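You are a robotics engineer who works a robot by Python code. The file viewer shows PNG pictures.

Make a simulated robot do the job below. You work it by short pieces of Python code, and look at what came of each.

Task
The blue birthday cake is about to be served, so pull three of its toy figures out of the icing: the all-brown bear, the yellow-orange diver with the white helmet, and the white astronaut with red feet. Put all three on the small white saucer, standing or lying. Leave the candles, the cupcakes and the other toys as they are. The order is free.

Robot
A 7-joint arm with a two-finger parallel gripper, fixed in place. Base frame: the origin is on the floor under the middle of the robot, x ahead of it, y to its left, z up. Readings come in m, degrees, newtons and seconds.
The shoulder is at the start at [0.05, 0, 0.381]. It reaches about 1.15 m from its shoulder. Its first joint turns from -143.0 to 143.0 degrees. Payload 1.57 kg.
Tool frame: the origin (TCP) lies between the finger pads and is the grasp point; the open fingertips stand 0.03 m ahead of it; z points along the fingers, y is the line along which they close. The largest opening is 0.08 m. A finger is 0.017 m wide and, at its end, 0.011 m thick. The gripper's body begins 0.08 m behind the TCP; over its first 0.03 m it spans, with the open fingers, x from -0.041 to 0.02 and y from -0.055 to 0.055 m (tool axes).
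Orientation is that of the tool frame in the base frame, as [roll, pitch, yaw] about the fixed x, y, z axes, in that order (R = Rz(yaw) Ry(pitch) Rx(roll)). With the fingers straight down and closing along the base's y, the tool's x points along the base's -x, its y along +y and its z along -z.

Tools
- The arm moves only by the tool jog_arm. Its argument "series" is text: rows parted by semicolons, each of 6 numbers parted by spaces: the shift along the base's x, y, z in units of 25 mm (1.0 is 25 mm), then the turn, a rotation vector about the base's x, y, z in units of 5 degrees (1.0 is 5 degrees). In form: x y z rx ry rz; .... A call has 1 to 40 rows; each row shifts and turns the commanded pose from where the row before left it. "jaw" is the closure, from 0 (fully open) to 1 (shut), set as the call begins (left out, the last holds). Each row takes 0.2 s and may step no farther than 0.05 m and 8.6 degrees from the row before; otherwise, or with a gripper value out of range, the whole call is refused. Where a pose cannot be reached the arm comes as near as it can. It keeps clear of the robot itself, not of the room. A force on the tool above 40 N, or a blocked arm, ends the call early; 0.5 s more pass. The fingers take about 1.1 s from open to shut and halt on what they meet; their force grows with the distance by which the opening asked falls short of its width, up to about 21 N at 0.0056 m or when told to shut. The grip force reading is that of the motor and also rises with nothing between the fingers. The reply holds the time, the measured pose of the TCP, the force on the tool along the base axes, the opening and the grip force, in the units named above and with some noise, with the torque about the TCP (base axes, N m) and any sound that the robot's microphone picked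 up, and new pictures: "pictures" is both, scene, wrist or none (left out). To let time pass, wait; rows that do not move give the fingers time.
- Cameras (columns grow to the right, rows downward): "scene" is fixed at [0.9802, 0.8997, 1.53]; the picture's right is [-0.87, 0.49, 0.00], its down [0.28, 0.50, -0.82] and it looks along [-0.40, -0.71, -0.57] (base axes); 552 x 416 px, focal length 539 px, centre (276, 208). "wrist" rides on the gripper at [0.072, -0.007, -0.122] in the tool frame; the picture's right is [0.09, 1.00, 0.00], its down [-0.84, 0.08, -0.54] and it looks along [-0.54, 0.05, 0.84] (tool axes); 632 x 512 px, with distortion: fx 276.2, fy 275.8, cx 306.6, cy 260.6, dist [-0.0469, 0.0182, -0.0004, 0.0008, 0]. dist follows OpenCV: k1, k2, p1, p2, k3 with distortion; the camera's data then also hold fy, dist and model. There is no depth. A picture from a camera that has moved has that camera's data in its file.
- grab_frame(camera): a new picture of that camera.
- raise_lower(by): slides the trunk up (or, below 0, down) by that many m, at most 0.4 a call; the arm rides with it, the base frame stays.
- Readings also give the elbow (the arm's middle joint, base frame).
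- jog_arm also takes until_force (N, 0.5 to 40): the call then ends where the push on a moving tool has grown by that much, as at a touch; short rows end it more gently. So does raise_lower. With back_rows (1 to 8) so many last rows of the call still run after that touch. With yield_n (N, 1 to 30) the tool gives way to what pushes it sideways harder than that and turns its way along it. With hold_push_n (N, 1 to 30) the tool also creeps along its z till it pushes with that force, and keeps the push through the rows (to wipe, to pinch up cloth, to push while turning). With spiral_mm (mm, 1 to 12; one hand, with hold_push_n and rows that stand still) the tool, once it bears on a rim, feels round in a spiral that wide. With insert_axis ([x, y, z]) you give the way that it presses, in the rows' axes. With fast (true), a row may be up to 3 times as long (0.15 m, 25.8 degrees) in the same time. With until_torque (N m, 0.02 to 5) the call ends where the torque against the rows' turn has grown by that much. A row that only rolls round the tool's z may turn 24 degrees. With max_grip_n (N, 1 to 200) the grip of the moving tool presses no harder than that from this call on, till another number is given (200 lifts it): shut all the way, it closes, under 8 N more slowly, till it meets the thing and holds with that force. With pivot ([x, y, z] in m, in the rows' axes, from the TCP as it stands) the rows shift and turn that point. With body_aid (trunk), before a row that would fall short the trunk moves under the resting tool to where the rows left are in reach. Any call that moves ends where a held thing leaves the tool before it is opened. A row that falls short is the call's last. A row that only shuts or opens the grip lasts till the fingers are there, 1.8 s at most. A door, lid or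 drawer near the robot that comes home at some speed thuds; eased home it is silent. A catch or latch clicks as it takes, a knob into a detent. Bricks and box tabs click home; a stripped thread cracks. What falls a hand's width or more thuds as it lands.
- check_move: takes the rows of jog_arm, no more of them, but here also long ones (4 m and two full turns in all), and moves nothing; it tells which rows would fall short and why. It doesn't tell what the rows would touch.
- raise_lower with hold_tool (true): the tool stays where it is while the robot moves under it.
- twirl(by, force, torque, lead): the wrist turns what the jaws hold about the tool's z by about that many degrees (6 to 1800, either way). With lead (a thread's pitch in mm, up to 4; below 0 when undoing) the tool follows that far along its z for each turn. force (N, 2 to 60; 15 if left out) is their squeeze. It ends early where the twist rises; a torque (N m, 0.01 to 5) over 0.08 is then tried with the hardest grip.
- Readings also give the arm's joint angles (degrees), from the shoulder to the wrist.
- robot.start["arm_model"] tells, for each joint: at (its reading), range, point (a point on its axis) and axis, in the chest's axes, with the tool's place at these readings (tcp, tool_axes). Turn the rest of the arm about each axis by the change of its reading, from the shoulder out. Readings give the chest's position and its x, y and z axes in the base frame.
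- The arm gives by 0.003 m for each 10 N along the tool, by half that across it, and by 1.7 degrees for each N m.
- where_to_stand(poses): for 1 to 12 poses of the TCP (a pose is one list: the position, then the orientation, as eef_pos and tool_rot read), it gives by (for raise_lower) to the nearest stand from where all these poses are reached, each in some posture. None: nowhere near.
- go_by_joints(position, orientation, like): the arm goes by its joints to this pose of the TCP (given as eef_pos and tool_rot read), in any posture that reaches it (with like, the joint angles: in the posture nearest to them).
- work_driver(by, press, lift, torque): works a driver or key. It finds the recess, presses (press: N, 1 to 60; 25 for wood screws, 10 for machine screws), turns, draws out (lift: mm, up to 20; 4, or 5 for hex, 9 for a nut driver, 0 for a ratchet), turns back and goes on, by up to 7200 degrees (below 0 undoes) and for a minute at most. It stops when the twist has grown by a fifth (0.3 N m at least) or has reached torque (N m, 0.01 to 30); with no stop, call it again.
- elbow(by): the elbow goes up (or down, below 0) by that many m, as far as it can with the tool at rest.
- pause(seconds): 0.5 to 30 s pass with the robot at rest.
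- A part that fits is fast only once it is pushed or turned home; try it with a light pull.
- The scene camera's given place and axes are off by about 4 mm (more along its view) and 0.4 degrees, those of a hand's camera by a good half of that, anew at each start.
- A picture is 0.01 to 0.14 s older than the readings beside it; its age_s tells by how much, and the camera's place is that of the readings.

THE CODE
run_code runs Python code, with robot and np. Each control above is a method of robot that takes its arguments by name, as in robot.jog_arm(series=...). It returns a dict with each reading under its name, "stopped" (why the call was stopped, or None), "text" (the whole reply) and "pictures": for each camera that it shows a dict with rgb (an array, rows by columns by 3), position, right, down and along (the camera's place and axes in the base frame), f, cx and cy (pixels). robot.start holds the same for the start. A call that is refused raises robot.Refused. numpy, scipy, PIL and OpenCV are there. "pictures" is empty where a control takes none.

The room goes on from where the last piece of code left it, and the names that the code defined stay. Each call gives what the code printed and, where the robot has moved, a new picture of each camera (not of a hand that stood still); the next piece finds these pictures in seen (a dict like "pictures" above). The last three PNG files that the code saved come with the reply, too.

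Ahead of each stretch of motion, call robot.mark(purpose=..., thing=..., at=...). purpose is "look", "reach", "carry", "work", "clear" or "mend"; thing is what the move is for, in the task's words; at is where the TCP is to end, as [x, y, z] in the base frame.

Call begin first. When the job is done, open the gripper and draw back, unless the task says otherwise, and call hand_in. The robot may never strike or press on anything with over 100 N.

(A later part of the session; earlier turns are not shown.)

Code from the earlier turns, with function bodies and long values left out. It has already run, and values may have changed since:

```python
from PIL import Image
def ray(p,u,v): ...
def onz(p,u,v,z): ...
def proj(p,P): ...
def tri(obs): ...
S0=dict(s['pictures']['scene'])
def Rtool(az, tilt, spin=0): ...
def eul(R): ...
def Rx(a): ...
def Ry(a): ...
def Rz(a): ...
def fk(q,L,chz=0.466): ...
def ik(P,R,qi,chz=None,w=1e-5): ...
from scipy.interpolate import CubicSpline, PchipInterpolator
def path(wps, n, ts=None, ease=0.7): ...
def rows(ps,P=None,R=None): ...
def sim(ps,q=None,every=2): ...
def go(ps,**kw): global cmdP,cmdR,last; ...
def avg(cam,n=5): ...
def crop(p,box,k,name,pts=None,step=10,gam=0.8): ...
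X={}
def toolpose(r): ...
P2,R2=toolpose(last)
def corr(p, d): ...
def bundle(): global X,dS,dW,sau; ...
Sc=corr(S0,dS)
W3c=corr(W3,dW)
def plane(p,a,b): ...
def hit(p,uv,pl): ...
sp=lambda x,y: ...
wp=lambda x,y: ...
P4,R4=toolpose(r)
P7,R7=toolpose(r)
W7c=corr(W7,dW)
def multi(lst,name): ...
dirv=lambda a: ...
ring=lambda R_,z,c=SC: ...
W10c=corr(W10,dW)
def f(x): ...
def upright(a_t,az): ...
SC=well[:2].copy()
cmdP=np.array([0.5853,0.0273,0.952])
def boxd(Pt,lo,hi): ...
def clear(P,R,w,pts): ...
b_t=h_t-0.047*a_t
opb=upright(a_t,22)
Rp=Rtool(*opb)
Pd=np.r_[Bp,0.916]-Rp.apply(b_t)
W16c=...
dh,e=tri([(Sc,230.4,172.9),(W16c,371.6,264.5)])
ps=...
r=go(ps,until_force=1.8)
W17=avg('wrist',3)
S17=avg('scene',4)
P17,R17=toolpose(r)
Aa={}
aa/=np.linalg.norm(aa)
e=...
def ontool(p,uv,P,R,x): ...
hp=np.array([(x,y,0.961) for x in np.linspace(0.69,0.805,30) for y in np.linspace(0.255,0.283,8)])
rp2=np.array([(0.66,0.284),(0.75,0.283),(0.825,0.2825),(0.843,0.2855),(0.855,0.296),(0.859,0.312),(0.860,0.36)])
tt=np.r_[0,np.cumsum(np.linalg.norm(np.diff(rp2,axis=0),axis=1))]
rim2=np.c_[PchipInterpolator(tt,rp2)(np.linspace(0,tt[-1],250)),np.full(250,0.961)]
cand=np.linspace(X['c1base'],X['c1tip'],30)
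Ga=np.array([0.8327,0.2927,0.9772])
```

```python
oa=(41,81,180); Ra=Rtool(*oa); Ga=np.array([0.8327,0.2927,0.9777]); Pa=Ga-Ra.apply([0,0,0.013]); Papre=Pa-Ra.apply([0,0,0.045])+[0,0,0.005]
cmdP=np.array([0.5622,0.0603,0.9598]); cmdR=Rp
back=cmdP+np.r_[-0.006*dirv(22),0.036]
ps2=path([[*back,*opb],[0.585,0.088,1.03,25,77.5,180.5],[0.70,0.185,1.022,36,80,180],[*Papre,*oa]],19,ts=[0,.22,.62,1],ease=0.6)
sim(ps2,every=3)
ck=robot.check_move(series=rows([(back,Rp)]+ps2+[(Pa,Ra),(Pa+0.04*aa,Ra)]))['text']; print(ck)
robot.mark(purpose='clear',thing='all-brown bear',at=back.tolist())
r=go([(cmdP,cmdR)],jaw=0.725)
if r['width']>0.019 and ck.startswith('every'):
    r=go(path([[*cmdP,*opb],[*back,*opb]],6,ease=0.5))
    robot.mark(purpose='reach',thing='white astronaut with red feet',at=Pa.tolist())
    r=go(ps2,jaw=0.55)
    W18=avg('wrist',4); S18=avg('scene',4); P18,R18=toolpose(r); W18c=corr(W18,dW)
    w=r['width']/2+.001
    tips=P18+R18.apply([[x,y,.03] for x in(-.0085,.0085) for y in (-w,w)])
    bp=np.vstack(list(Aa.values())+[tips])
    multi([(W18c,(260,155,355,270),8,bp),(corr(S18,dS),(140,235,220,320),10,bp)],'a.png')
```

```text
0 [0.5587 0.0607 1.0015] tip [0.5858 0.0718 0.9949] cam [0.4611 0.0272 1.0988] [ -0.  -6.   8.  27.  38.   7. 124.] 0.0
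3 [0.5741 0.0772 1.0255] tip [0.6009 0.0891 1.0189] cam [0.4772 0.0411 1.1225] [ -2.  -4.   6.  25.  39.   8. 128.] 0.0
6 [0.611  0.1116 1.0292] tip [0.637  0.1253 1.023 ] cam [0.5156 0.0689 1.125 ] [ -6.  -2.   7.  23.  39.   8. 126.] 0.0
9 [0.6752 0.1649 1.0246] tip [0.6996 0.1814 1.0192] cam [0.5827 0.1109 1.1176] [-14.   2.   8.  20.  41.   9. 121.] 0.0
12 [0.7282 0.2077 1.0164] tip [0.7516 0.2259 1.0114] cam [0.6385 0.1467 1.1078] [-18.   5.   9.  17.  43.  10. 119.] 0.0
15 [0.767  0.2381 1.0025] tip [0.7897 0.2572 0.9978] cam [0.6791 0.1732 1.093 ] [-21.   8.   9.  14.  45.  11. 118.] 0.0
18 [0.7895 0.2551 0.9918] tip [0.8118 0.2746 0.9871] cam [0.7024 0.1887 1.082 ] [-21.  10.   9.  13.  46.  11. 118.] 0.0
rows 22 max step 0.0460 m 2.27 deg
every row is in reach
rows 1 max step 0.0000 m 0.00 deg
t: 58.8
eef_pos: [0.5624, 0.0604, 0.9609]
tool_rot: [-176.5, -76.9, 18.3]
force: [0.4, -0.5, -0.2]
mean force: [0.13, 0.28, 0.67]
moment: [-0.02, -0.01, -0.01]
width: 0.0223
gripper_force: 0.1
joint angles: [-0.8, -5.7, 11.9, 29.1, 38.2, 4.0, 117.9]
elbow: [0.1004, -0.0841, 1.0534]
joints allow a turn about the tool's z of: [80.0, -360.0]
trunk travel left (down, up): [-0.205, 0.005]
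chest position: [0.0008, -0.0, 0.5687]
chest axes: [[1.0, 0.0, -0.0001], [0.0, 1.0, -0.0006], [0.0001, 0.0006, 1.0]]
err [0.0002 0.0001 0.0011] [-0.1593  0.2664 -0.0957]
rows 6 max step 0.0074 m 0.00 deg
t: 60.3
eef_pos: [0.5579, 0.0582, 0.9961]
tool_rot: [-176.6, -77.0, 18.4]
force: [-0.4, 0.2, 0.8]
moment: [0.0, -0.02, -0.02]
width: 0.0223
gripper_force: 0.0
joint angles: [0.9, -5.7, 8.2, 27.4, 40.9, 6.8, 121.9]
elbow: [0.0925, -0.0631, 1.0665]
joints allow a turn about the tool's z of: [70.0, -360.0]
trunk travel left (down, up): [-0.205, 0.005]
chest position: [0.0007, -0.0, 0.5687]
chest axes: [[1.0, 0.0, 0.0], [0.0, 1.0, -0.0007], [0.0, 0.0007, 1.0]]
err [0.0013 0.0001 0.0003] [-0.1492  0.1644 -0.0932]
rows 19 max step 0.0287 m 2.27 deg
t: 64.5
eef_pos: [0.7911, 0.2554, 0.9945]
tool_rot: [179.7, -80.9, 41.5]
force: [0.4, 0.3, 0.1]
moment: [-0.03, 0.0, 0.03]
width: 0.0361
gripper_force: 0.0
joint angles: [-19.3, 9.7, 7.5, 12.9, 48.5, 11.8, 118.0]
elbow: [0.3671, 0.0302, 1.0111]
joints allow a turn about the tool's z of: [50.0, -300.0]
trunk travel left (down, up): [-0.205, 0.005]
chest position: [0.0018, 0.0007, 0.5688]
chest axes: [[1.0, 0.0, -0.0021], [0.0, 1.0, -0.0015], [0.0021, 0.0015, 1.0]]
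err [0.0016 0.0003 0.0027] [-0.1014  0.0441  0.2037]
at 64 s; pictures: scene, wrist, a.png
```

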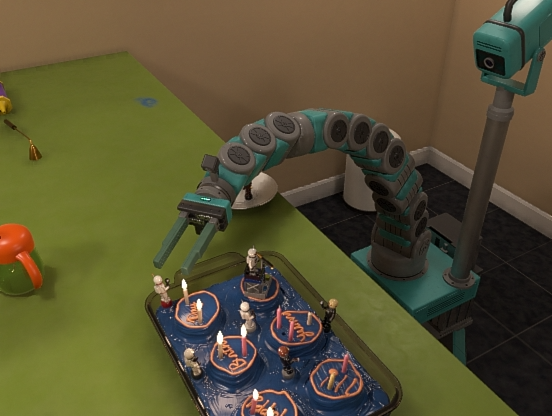

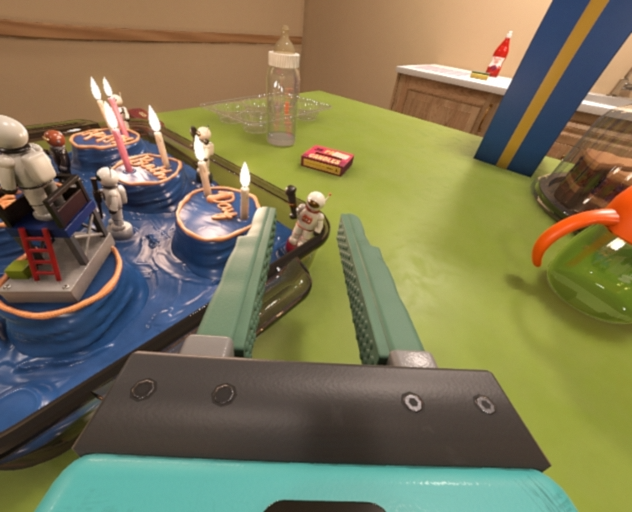

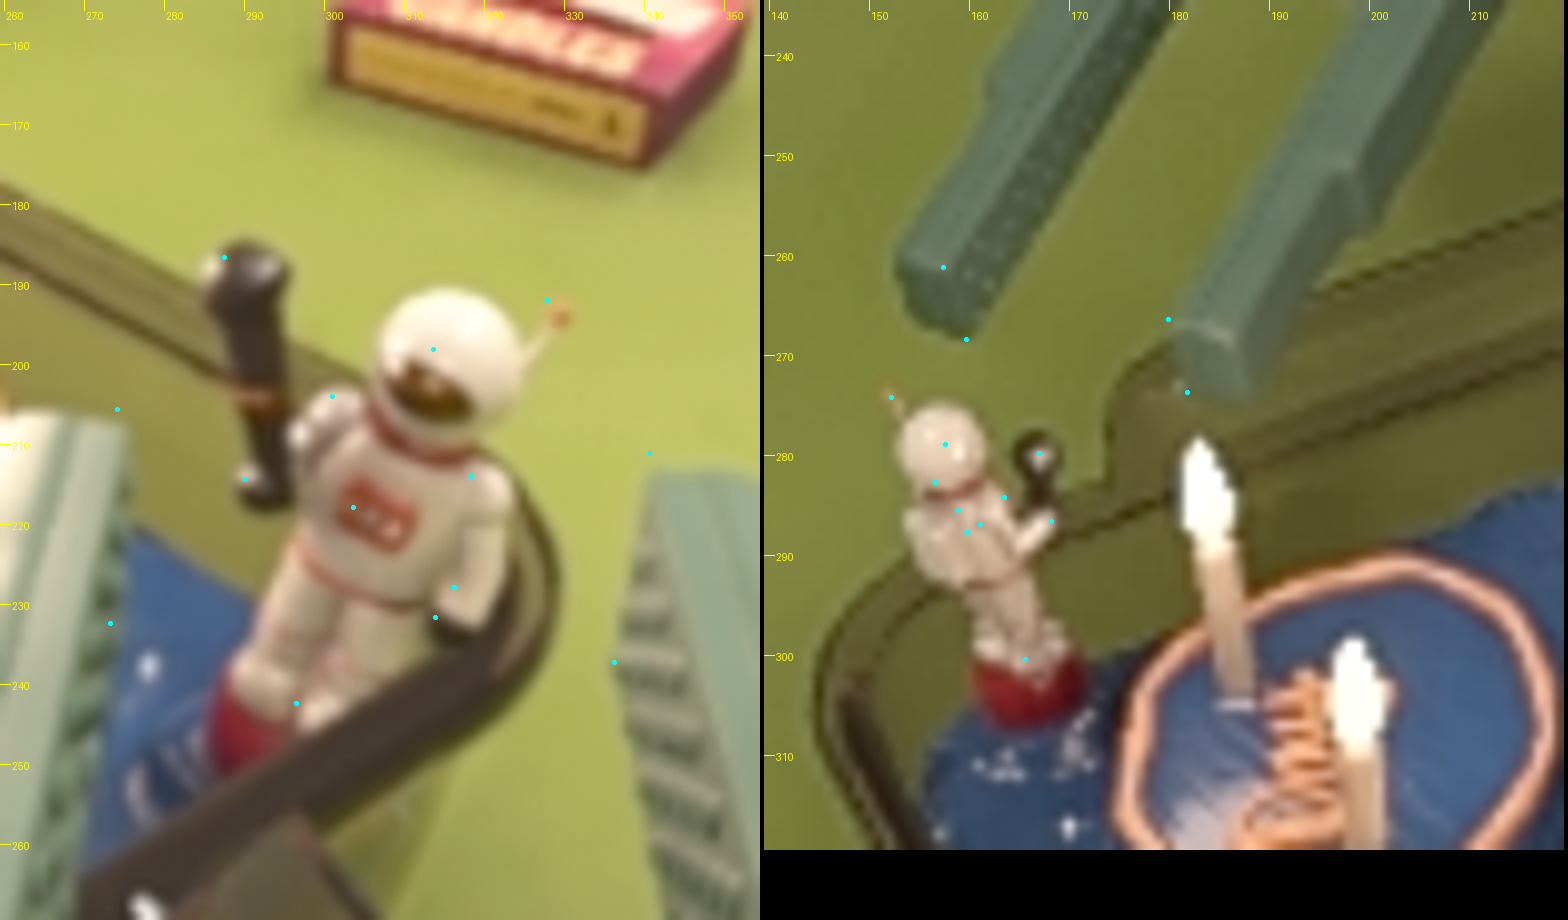

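```python
Ga=np.array([0.8331,0.2922,0.9772]); Pa=Ga-Ra.apply([0,0,0.013])
r=go(path([[*cmdP,*oa],[*(Pa+[-0.0008,0,-0.0008]),*oa]],9),until_force=3)
W19=avg('wrist',4); S19=avg('scene',4); P19,R19=toolpose(r); W19c=corr(W19,dW)
for n in ('handR','shL','elbL','head'): print(n,R19.inv().apply(Aa[n]-P19))
w=r['width']/2+.001
tips=P19+R19.apply([[x,y,.03] for x in(-.0085,.0085) for y in (-w,w)])
bp=np.vstack(list(Aa.values())+[tips])
multi([(W19c,(260,185,355,300),8,bp),(corr(S19,dS),(130,235,220,320),9,bp)],'a.png')
```

```text
rows 9 max step 0.0068 m 0.00 deg
t: 67.6
eef_pos: [0.8226, 0.2834, 0.9807]
tool_rot: [179.9, -80.9, 41.3]
force: [0.6, 0.4, 0.5]
moment: [-0.02, -0.01, 0.01]
width: 0.0361
gripper_force: 0.1
joint angles: [-19.2, 12.2, 5.9, 10.5, 48.8, 12.1, 122.0]
elbow: [0.3998, 0.0557, 0.99]
joints allow a turn about the tool's z of: [50.0, -330.0]
trunk travel left (down, up): [-0.205, 0.005]
chest position: [0.0019, 0.0008, 0.5688]
chest axes: [[1.0, 0.0, -0.0023], [0.0, 1.0, -0.0016], [0.0023, 0.0016, 1.0]]
err [-0.     -0.0004  0.0023] [-0.0776  0.0649  0.2012]
handR [-0.0015 -0.0099  0.0147]
shL [0.0006 0.0094 0.0143]
elbL [-0.0089  0.0089  0.012 ]
head [0.0115 0.005  0.0146]
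at 68 s; pictures: scene, wrist, a.png
```

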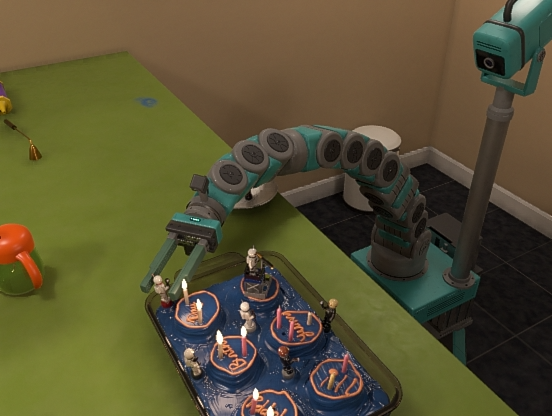

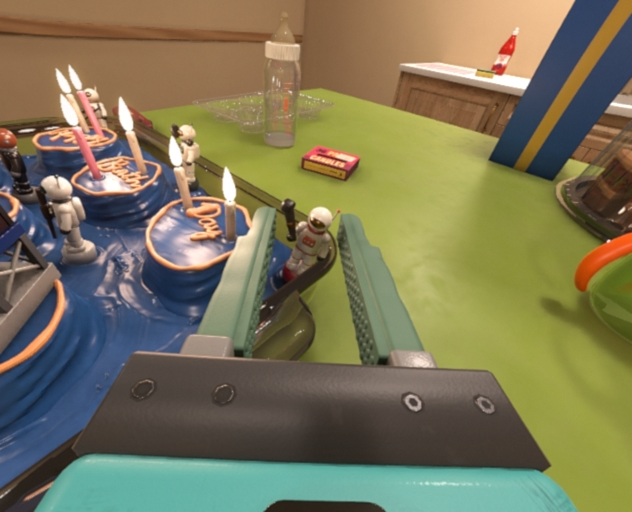

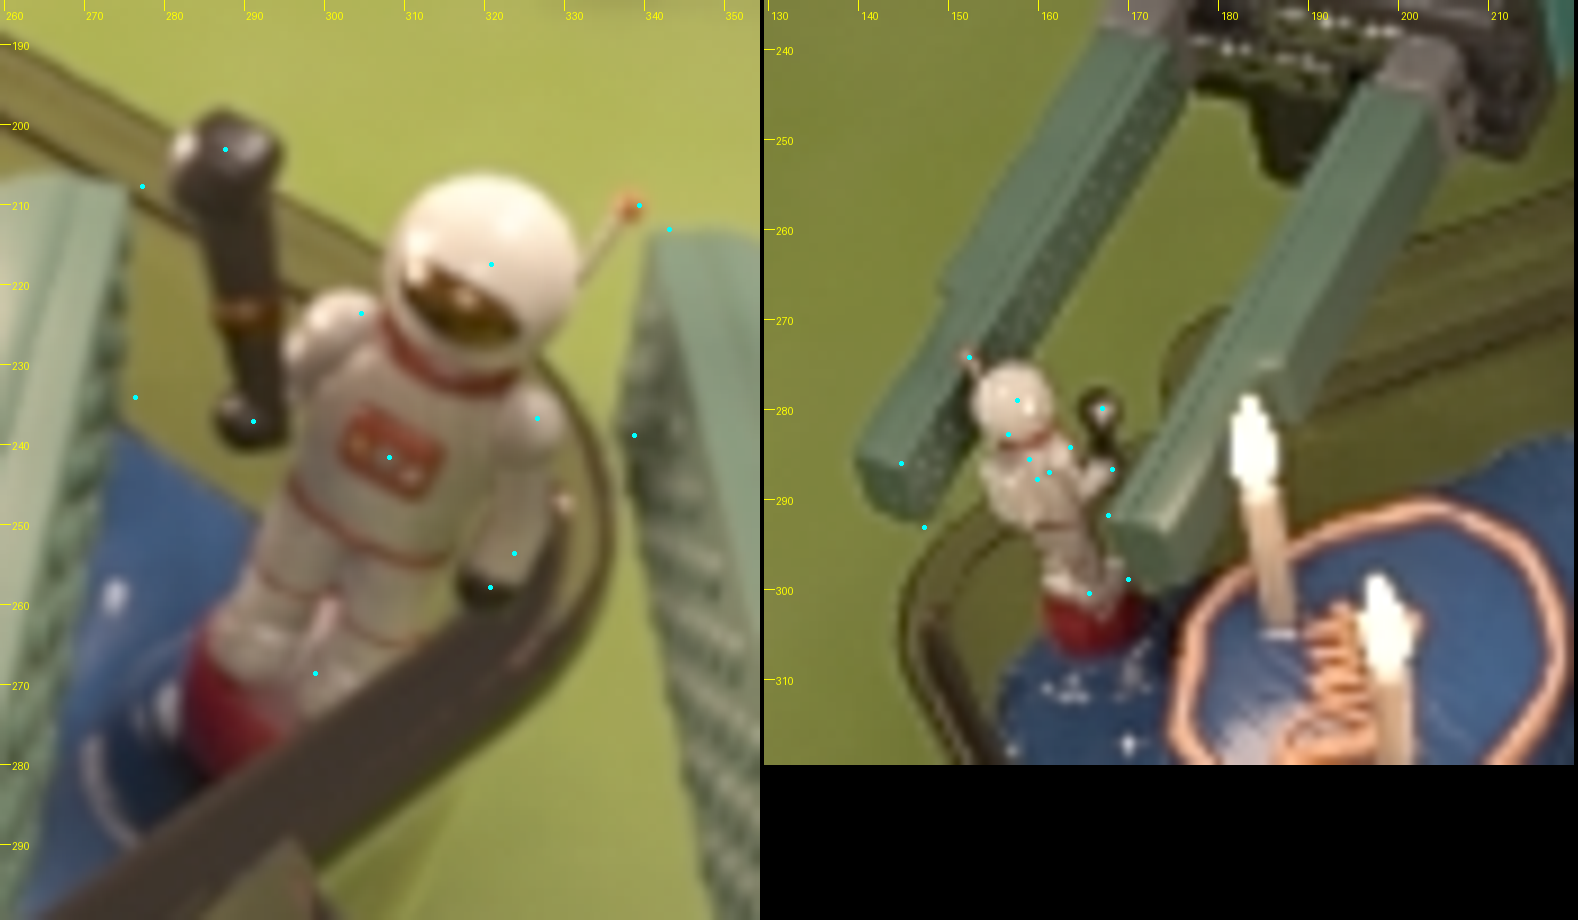

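```python
r=go([(cmdP+[0.0008,-0.0002,-0.0008],cmdR)]*4,jaw=1)
W20=avg('wrist',3); S20=avg('scene',3)
multi([(W20,(260,185,355,300),8),(S20,(130,235,220,320),9)],'a.png')
```

```text
rows 4 max step 0.0011 m 0.00 deg
t: 68.5
eef_pos: [0.8238, 0.2826, 0.9796]
tool_rot: [-179.1, -81.2, 40.4]
force: [-0.8, -0.2, -0.3]
mean force: [0.07, 0.02, 0.13]
moment: [-0.01, -0.02, -0.02]
width: 0.0219
gripper_force: 21.1
joint angles: [-19.8, 12.2, 6.3, 10.6, 49.2, 12.0, 121.1]
elbow: [0.4007, 0.0541, 0.9888]
joints allow a turn about the tool's z of: [50.0, -330.0]
trunk travel left (down, up): [-0.205, 0.005]
chest position: [0.0019, 0.0008, 0.5688]
chest axes: [[1.0, 0.0, -0.0023], [0.0, 1.0, -0.0016], [0.0023, 0.0016, 1.0]]
err [ 0.0004 -0.001   0.002 ] [ 0.236  -0.0608  0.2892]
at 69 s; pictures: scene, wrist, a.png
```

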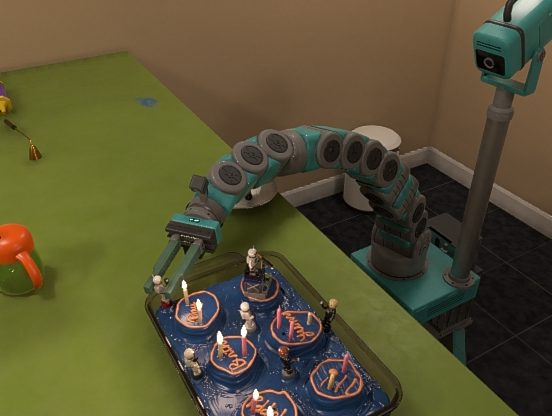

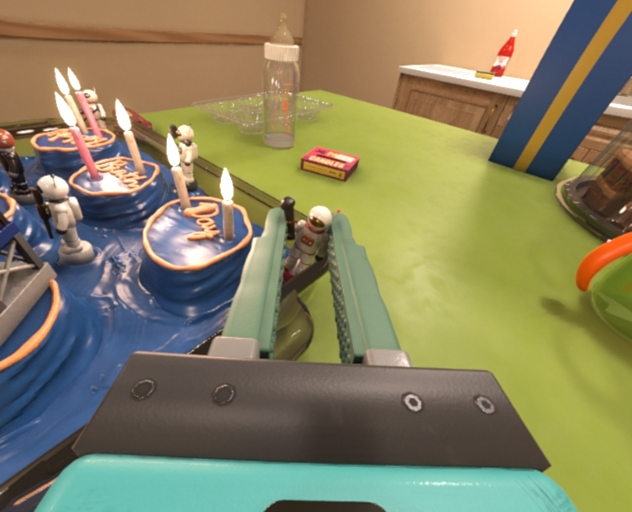

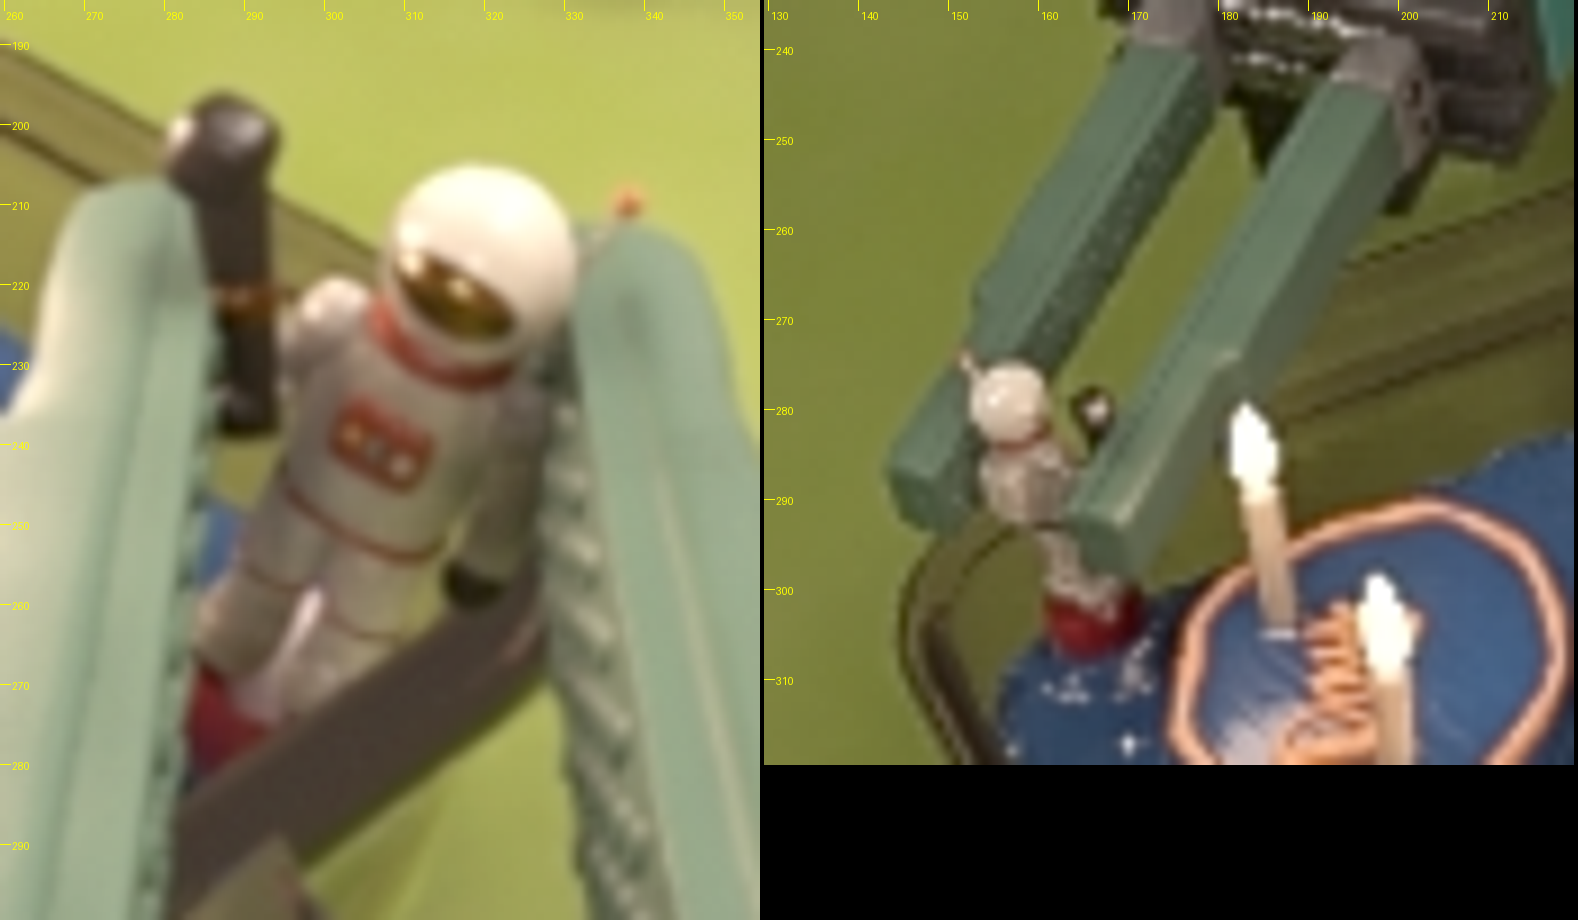

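```python
up=np.array([0.06,-0.09,0.99]); Pl=cmdP+up*0.016
robot.mark(purpose='work',thing='white astronaut with red feet',at=Pl.tolist())
r=go(path([[*cmdP,*oa],[*Pl,*oa]],8,ease=0.3))
W21=avg('wrist',4); S21=avg('scene',5); P21,R21=toolpose(r); W21c=corr(W21,dW)
multi([(W21,(260,185,355,300),8),(S21,(135,255,185,315),15)],'a.png')
```

```text
rows 8 max step 0.0023 m 0.00 deg
t: 70.5
eef_pos: [0.8252, 0.2822, 0.994]
tool_rot: [-179.1, -81.2, 40.4]
force: [0.2, 0.2, -0.2]
moment: [0.03, -0.01, 0.0]
width: 0.0219
gripper_force: 21.2
joint angles: [-17.9, 12.6, 5.1, 9.4, 47.9, 12.8, 125.6]
elbow: [0.4037, 0.056, 0.9886]
joints allow a turn about the tool's z of: [40.0, -340.0]
trunk travel left (down, up): [-0.205, 0.005]
chest position: [0.002, 0.0009, 0.5688]
chest axes: [[1.0, 0.0, -0.0024], [0.0, 1.0, -0.0017], [0.0024, 0.0017, 1.0]]
err [0.0008 0.0001 0.0005] [ 0.236  -0.0608  0.2892]
at 71 s; pictures: scene, wrist, a.png
```

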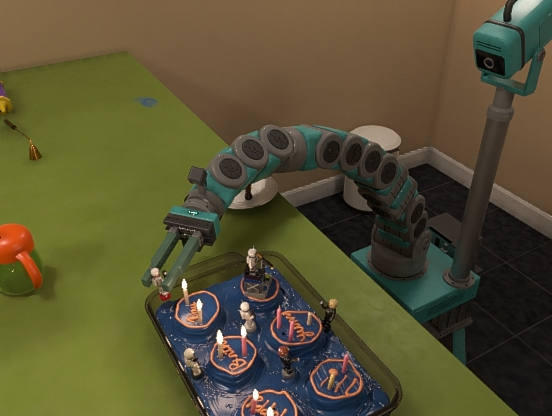

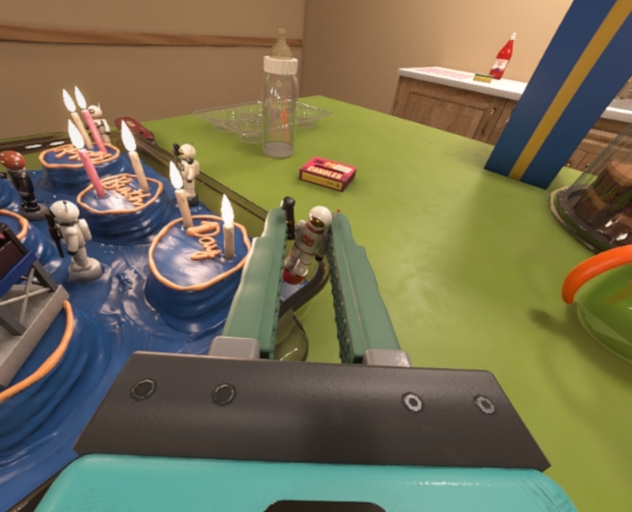

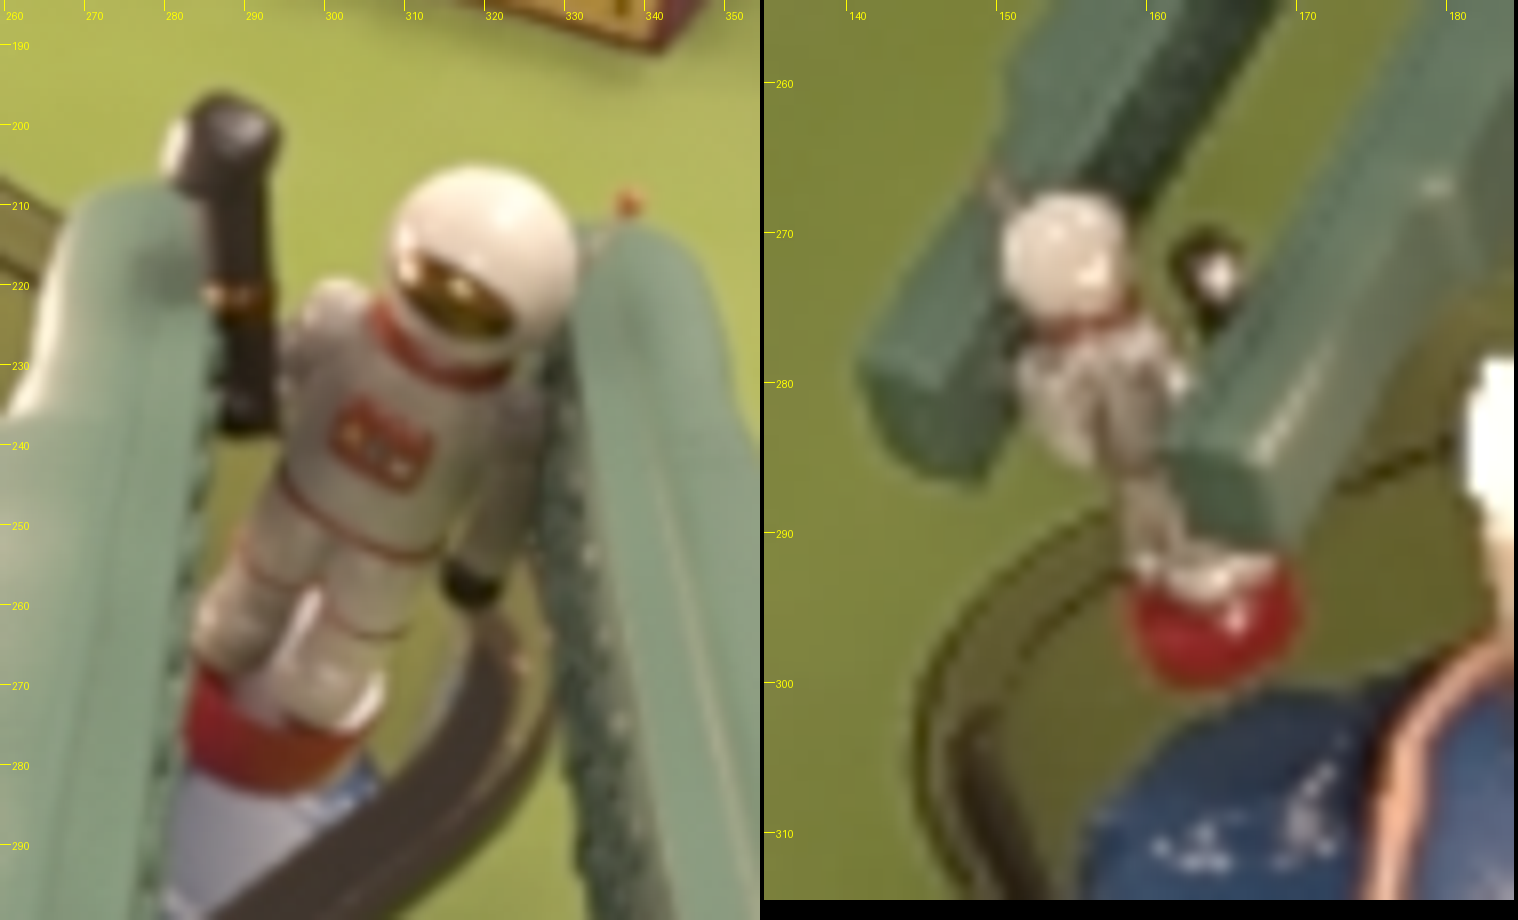

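```python
h,e=tri([(Sc,154.6,271.7),(W21c,319.8,217.3)]); b,e2=tri([(Sc,164.7,296.6),(W21c,293.5,274.5)])
a=(h-b)/np.linalg.norm(h-b); a_t=R21.inv().apply(a); h_t=R21.inv().apply(h-P21); b_t=R21.inv().apply(b-P21)
print(e,e2,np.linalg.norm(h-b),h_t,b_t,a_t,upright(a_t,35))
def figmodel(c,face,tank):
    f=np.r_[dirv(face),0]; l=np.r_[dirv(face+90),0]; o=np.r_[c,0]; z=np.array([0,0,1.])
    S=[(o+z*.964,.0072),(o+z*.953,.0057),(o+z*.946,.0057)]
    for sg in(-1,1): S+=[(o+sg*l*.0075+z*.956,.0027),(o+sg*l*.0087+z*.9515,.0025),(o+sg*l*.0098+f*.0015+z*.947,.0024),(o+sg*l*.0098+f*.0035+z*.942,.0024)]
    if tank: S+=[(o-f*.0065+z*zz,.003) for zz in(.945,.95,.955)]
    return S
SP=figmodel(np.array([0.594,0.0315]),28,True)+figmodel(np.array([0.572,0.0642]),-68,False)
def cl2(P,R,w): return min(clear(P,R,w,p[None])-r_ for p,r_ in SP)
best=[]
for az in range(5,66,5):
    o_=upright(a_t,az); R_=Rtool(*o_)
    for th in range(190,246,5):
        P_=np.r_[SC+0.0225*dirv(th),0.9165]-R_.apply(b_t)
        best.append((round(min(cl2(P_,R_,.022),cl2(P_,R_,.031)),4),az,th))
print(sorted(best)[::-1][:14])
```

```text
[0.0001, 0.0001] [0.0001, 0.0001] 0.04660997708152211 [0.0122 0.005  0.0141] [-0.0321 -0.0063  0.0229] [ 0.9519  0.2421 -0.1881] (35, np.float64(79.15865390154829), np.float64(165.73129662363678))
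[(np.float64(0.005), 35, 215), (np.float64(0.0049), 35, 220), (np.float64(0.0049), 35, 210), (np.float64(0.0048), 55, 190), (np.float64(0.0047), 35, 225), (np.float64(0.0047), 35, 205), (np.float64(0.0046), 65, 190), (np.float64(0.0044), 60, 190), (np.float64(0.0043), 35, 230), (np.float64(0.0043), 35, 200), (np.float64(0.0042), 60, 195), (np.float64(0.0041), 40, 190), (np.float64(0.004), 65, 195), (np.float64(0.0039), 40, 225)]
at 71 s; pictures: none, as the robot has not moved
```

```python
b_t=h_t-0.0472*a_t
Cp_=SC+0.022*dirv(215); opa=upright(a_t,35); Rp=Rtool(*opa)
Pd=np.r_[Cp_,0.9165]-Rp.apply(b_t); Ph=Pd+np.r_[-0.004*dirv(35),0.034]; print(Pd)
robot.mark(purpose='carry',thing='white astronaut with red feet',at=Pd.tolist())
ps=path([[*cmdP,*oa],[*(cmdP+[0.001,-0.005,0.025]),41,81,179],[0.775,0.22,1.033,40,80.5,175],[0.63,0.088,1.036,37,80,168],[Ph[0]+0.008,Ph[1]+0.007,1.024,*opa],[*Ph,*opa]],31,ts=[0,.18,.36,.6,.8,1],ease=0.5)
sim(ps,every=4); print([round(cl2(p,r_,.022),3) for p,r_ in ps[12:]])
print([round(min(np.linalg.norm(p+r_.apply(b_t+k*a_t)-c)-rr_-.008 for c,rr_ in SP for k in(0,.015,.03)),3) for p,r_ in ps[15:]])
ck=robot.check_move(series=rows(ps+[(Pd,Rp)]))['text']; print(ck)
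```

```text
[0.5442 0.0231 0.9535]
0 [0.8246 0.2821 0.9964] tip [0.847  0.3015 0.9917] cam [0.7376 0.2157 1.0866] [-17.  13.   5.   9.  47.  13. 127.] 0.0
4 [0.8253 0.28   1.0109] tip [0.8477 0.2994 1.0062] cam [0.7379 0.214  1.1011] [-16.  13.   4.   8.  45.  14. 131.] 0.0
8 [0.8155 0.2641 1.0254] tip [0.8379 0.2835 1.0206] cam [0.7266 0.2001 1.1155] [-15.  13.   4.   8.  45.  14. 130.] 0.0
12 [0.7566 0.2015 1.0338] tip [0.7794 0.2203 1.0288] cam [0.6638 0.1435 1.124 ] [-15.   8.   8.  14.  44.  13. 117.] 0.0
16 [0.6518 0.1061 1.0359] tip [0.6753 0.1241 1.0307] cam [0.5532 0.0567 1.1251] [ -9.   1.  12.  20.  39.  12. 105.] 0.0
20 [0.5719 0.0446 1.0311] tip [0.5959 0.0617 1.0256] cam [0.4706 0.0016 1.1206] [  1.  -3.  15.  23.  35.  13. 101.] 0.0
24 [0.5453 0.0248 1.0174] tip [0.5695 0.0417 1.0118] cam [ 0.4436 -0.0165  1.1072] [ 6. -4. 16. 25. 33. 13. 99.] 0.0
28 [0.5412 0.0211 0.9966] tip [0.5654 0.038  0.9909] cam [ 0.4395 -0.0202  1.0863] [ 7. -5. 18. 26. 33. 12. 96.] 0.0
30 [0.5409 0.0208 0.9875] tip [0.565  0.0377 0.9819] cam [ 0.4391 -0.0205  1.0773] [ 8. -5. 19. 26. 33. 12. 94.] 0.0
[np.float64(0.099), np.float64(0.072), np.float64(0.048), np.float64(0.039), np.float64(0.034), np.float64(0.041), np.float64(0.056), np.float64(0.049), np.float64(0.043), np.float64(0.038), np.float64(0.036), np.float64(0.034), np.float64(0.031), np.float64(0.028), np.float64(0.025), np.float64(0.022), np.float64(0.02), np.float64(0.018), np.float64(0.017)]
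[np.float64(0.13), np.float64(0.097), np.float64(0.071), np.float64(0.049), np.float64(0.031), np.float64(0.02), np.float64(0.019), np.float64(0.022), np.float64(0.023), np.float64(0.022), np.float64(0.022), np.float64(0.022), np.float64(0.023), np.float64(0.022), np.float64(0.022), np.float64(0.021)]
rows 32 max step 0.0374 m 1.38 deg
every row is in reach
at 71 s; pictures: scene, wrist
```

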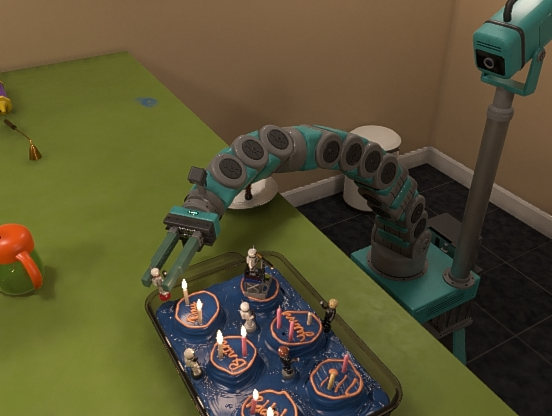

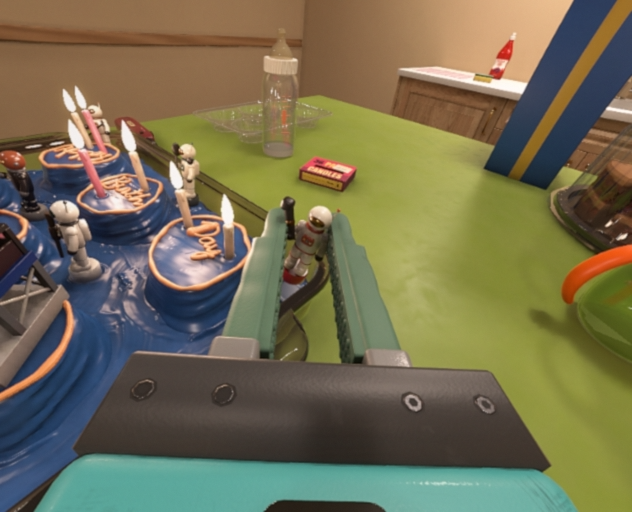

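```python
r=go(ps)
W22=avg('wrist',4); S22=avg('scene',6); P22,R22=toolpose(r); W22c=corr(W22,dW)
pts=np.vstack([P22+R22.apply([h_t,b_t]),[0.594,0.0315,.964],[0.572,0.0642,.964]])
multi([(W22c,(220,180,400,340),5,pts),(corr(S22,dS),(215,140,290,215),11,pts)],'a.png')
```

```text
rows 31 max step 0.0374 m 1.38 deg
t: 77.9
eef_pos: [0.5407, 0.022, 0.9889]
tool_rot: [128.7, -72.3, 87.8]
force: [0.2, 0.0, 0.7]
moment: [0.0, -0.05, -0.01]
width: 0.0219
gripper_force: 20.8
joint angles: [6.7, -4.8, 19.3, 26.2, 29.6, 11.7, 96.6]
elbow: [0.0957, -0.1531, 1.0345]
joints allow a turn about the tool's z of: [90.0, -320.0]
trunk travel left (down, up): [-0.205, 0.005]
chest position: [0.0011, -0.0002, 0.5705]
chest axes: [[1.0, 0.0, -0.0001], [0.0, 1.0, -0.0003], [0.0001, 0.0003, 1.0]]
err [-0.0002  0.0012  0.0014] [0.16   0.2553 0.0983]
at 78 s; pictures: scene, wrist, a.png
```

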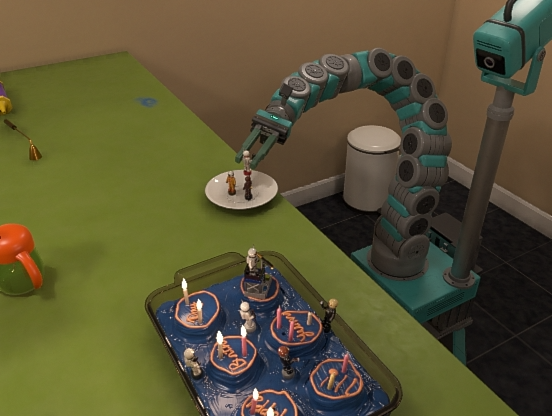

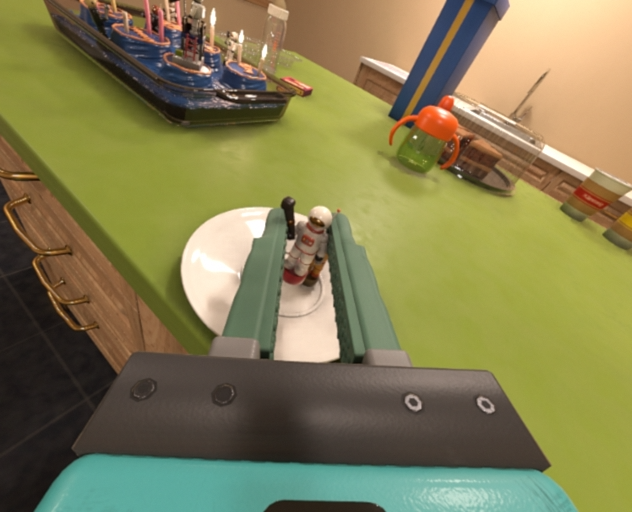

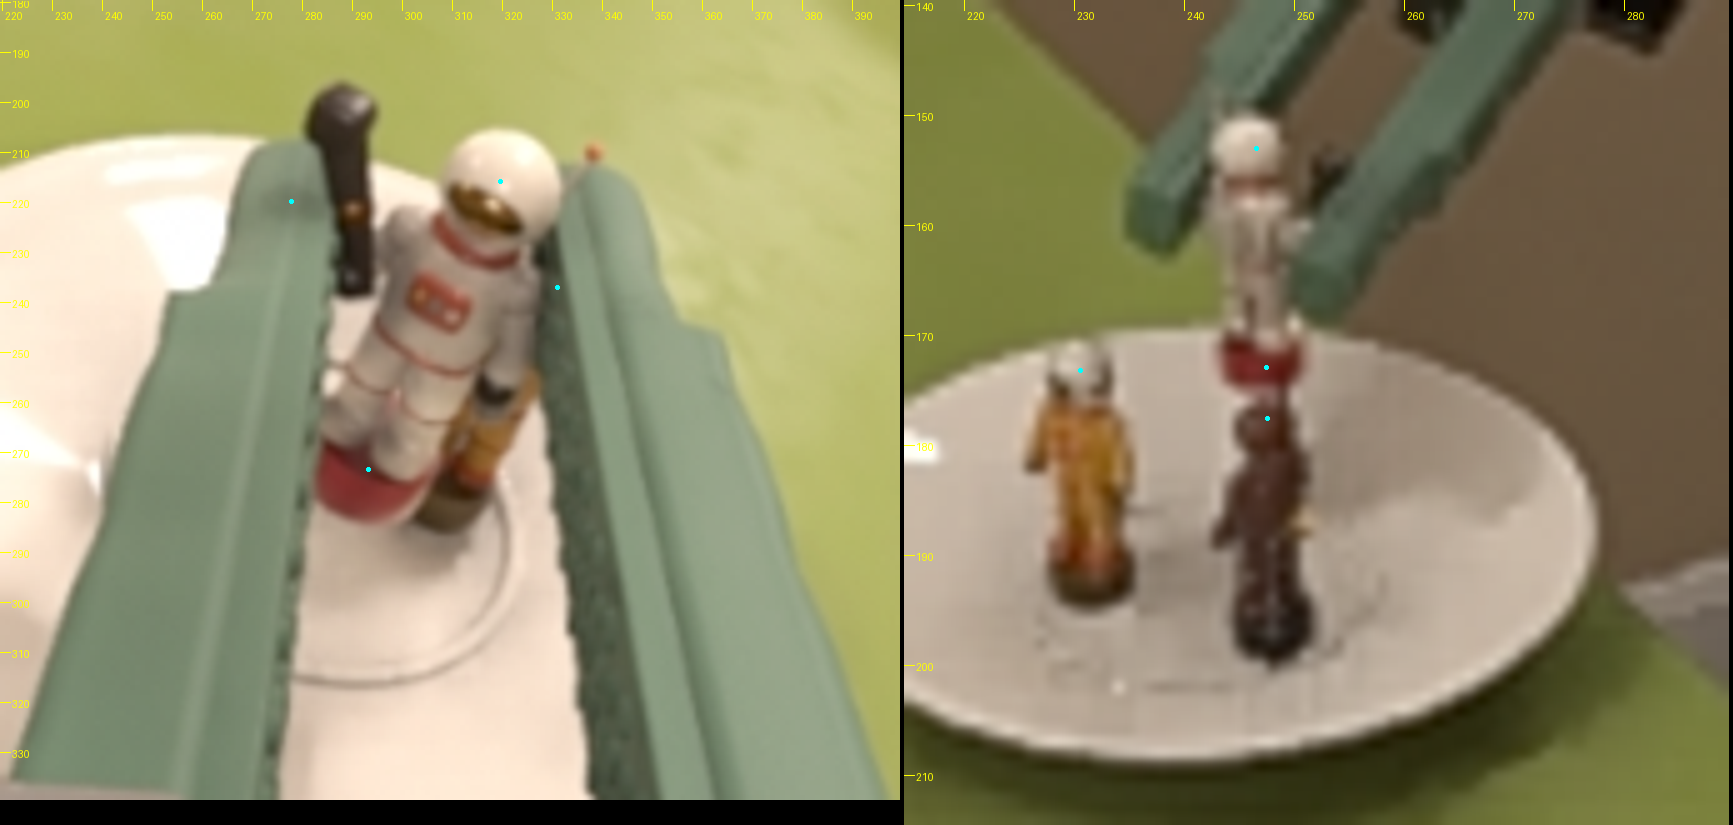

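```python
Pd2=Pd+[0,-0.0008,0]
ps=path([[*cmdP,*opa],[*(Pd2+[0,0,0.002]),*opa]],9,ease=0.6)+[(Pd2+[0,0,0.002-0.0007*i],Rp) for i in range(1,10)]
r=go(ps,until_force=1.8)
W23=avg('wrist',3); S23=avg('scene',4); P23,R23=toolpose(r); print('foot',P23+R23.apply(b_t),Cp_)
multi([(W23,(220,170,400,340),5),(S23,(215,140,290,215),11)],'a.png')
```

```text
rows 18 max step 0.0046 m 0.00 deg
t: 81.3
eef_pos: [0.5456, 0.0219, 0.9542]
tool_rot: [128.4, -72.3, 87.9]
force: [1.4, 0.1, 2.0]
moment: [0.01, -0.02, -0.04]
width: 0.0219
gripper_force: 20.9
joint angles: [8.1, -4.7, 22.2, 27.9, 27.6, 9.9, 92.4]
elbow: [0.102, -0.1643, 1.0168]
joints allow a turn about the tool's z of: [100.0, -310.0]
trunk travel left (down, up): [-0.205, 0.005]
chest position: [0.001, -0.0003, 0.5705]
chest axes: [[1.0, 0.0, 0.0], [0.0, 1.0, -0.0002], [0.0, 0.0002, 1.0]]
stopped in row 14: the force on the tool changed by as much as was asked; the commanded pose now lies on the row's line, as far along as the tool got
err [0. 0. 0.] [0. 0. 0.]
foot [0.5599 0.0298 0.9172] [0.5585 0.031 ]
at 81 s; pictures: scene, wrist, a.png
```

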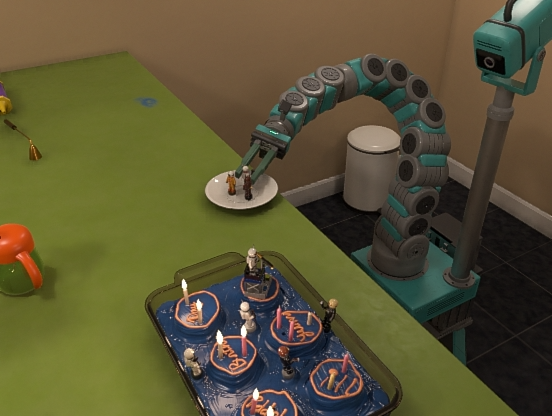

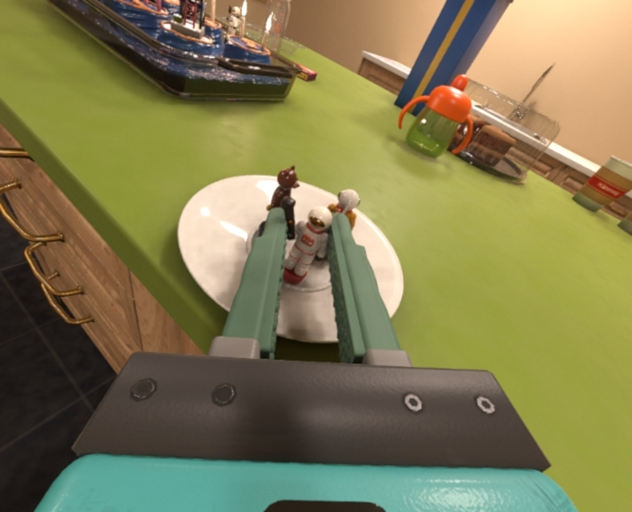

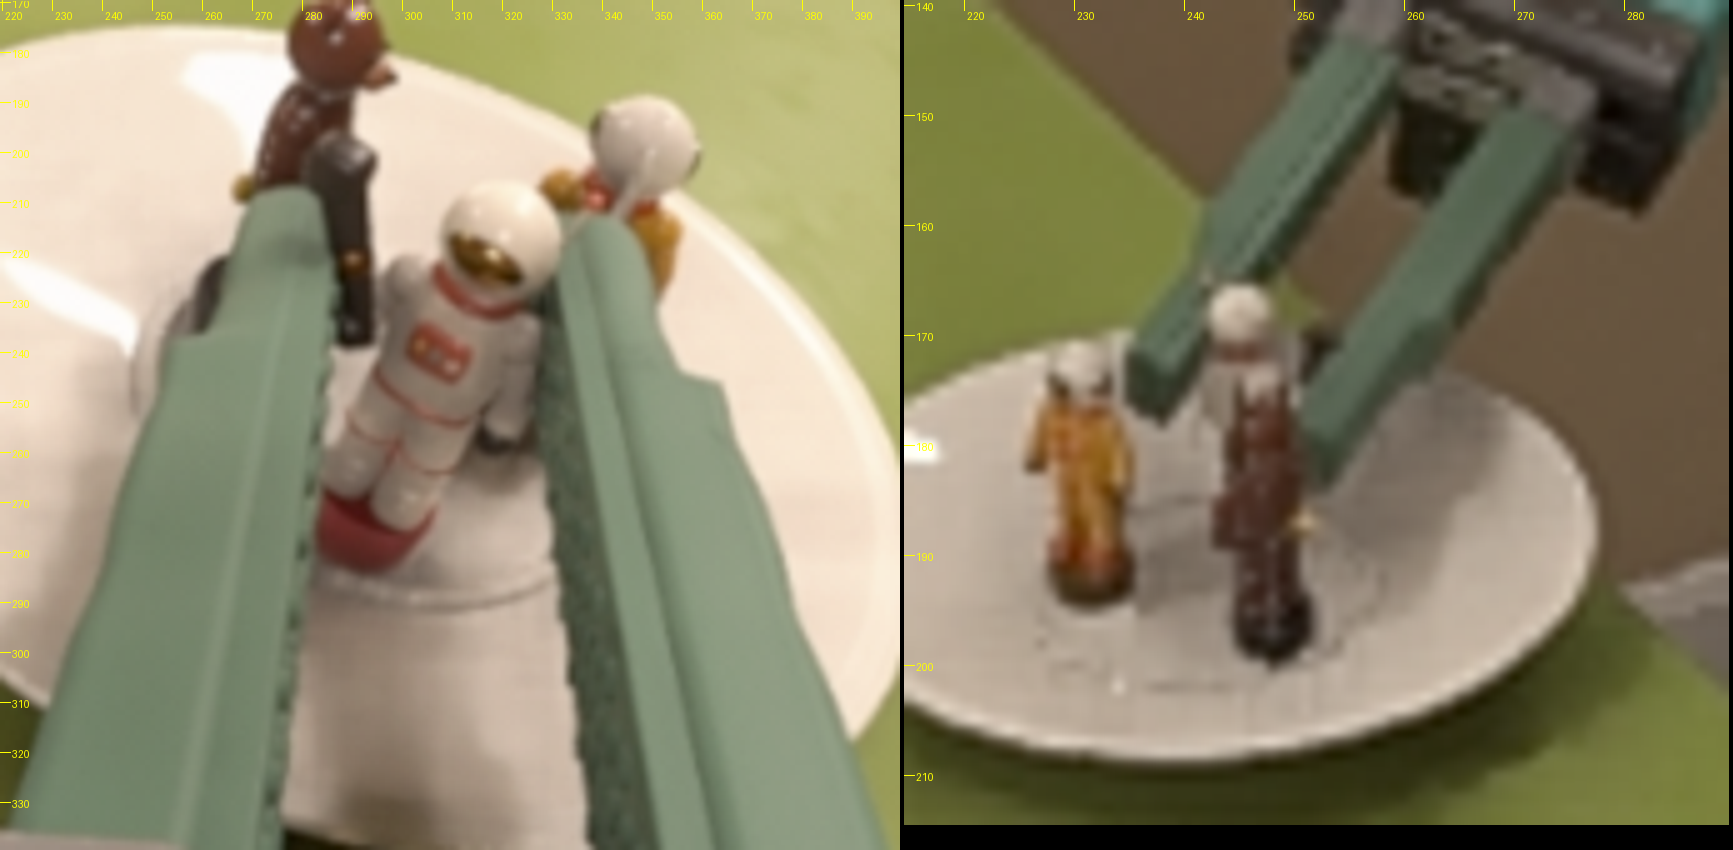

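```python
cmdP=np.array([0.545,0.0222,0.9535]); cmdR=Rp
back=cmdP-Rp.apply([0,0,0.036]); end=back+np.r_[-0.05*dirv(35),0.05]; oe=(33,76,175)
ps1=path([[*cmdP,*opa],[*back,*opa]],6,ease=0.5); ps2=path([[*back,*opa],[*end,*oe]],7,ease=0.6)
ck=robot.check_move(series=rows(ps1+ps2))['text']; print(ck)
robot.mark(purpose='clear',thing='white astronaut with red feet',at=end.tolist())
r=go([(cmdP,cmdR)],jaw=0.6)
if r['width']>0.029 and ck.startswith('every'):
    r=go(ps1); r=go(ps2,jaw=0)
W24=avg('wrist',3); S24=avg('scene',5)
multi([(W24,(230,140,390,290),5),(S24,(200,150,290,220),10)],'a.png')
multi([(S0,(130,225,430,416),3),(S24,(130,225,430,416),3)],'b.png')
d=np.abs(S24['rgb'].astype(float)*S0['rgb'][:,:130].mean()/S24['rgb'][:,:130].mean()-S0['rgb']).max(2)
Image.fromarray(np.clip(d*4,0,255).astype(np.uint8)).resize((1104,832)).save('c.png')
```

```text
rows 13 max step 0.0131 m 1.92 deg
every row is in reach
rows 1 max step 0.0000 m 0.00 deg
t: 82.0
eef_pos: [0.5457, 0.0223, 0.9538]
tool_rot: [128.6, -72.3, 87.9]
force: [0.1, -0.3, -0.3]
mean force: [0.29, -0.11, 0.7]
moment: [0.03, 0.02, 0.03]
width: 0.0317
gripper_force: 0.0
joint angles: [8.1, -4.7, 22.2, 27.9, 27.6, 9.9, 92.4]
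elbow: [0.102, -0.1643, 1.0168]
joints allow a turn about the tool's z of: [100.0, -310.0]
trunk travel left (down, up): [-0.205, 0.005]
chest position: [0.0011, -0.0003, 0.5705]
chest axes: [[1.0, 0.0, -0.0002], [0.0, 1.0, -0.0002], [0.0002, 0.0002, 1.0]]
err [0.0007 0.0001 0.0003] [0.1589 0.2249 0.1031]
rows 6 max step 0.0073 m 0.00 deg
t: 83.6
eef_pos: [0.5141, 0.0036, 0.9619]
tool_rot: [128.4, -72.3, 88.0]
force: [-0.6, -0.5, -0.9]
moment: [0.02, 0.0, 0.0]
width: 0.0317
gripper_force: 0.1
joint angles: [13.8, -5.6, 22.7, 28.1, 26.8, 11.6, 92.9]
elbow: [0.0755, -0.1684, 1.0174]
joints allow a turn about the tool's z of: [100.0, -310.0]
trunk travel left (down, up): [-0.205, 0.005]
chest position: [0.0009, -0.0003, 0.5705]
chest axes: [[1.0, 0.0, 0.0001], [0.0, 1.0, -0.0002], [-0.0001, 0.0002, 1.0]]
err [-0.0019  0.0017  0.0016] [0.1568 0.164  0.0127]
rows 7 max step 0.0131 m 1.92 deg
t: 85.6
eef_pos: [0.4728, -0.025, 1.0106]
tool_rot: [159.7, -75.1, 53.9]
force: [0.0, 0.0, 0.2]
moment: [0.0, -0.02, 0.01]
width: 0.0799
gripper_force: 0.0
joint angles: [20.5, -6.3, 16.9, 25.7, 32.3, 17.1, 107.8]
elbow: [0.0276, -0.132, 1.053]
joints allow a turn about the tool's z of: [80.0, -330.0]
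trunk travel left (down, up): [-0.205, 0.005]
chest position: [0.0008, -0.0002, 0.5705]
chest axes: [[1.0, 0.0, 0.0003], [0.0, 1.0, -0.0003], [-0.0003, 0.0003, 1.0]]
err [-0.0023  0.0018  0.0003] [-0.1988 -0.1824  0.0203]
at 86 s; pictures: scene, wrist, a.png, b.png, c.png
```

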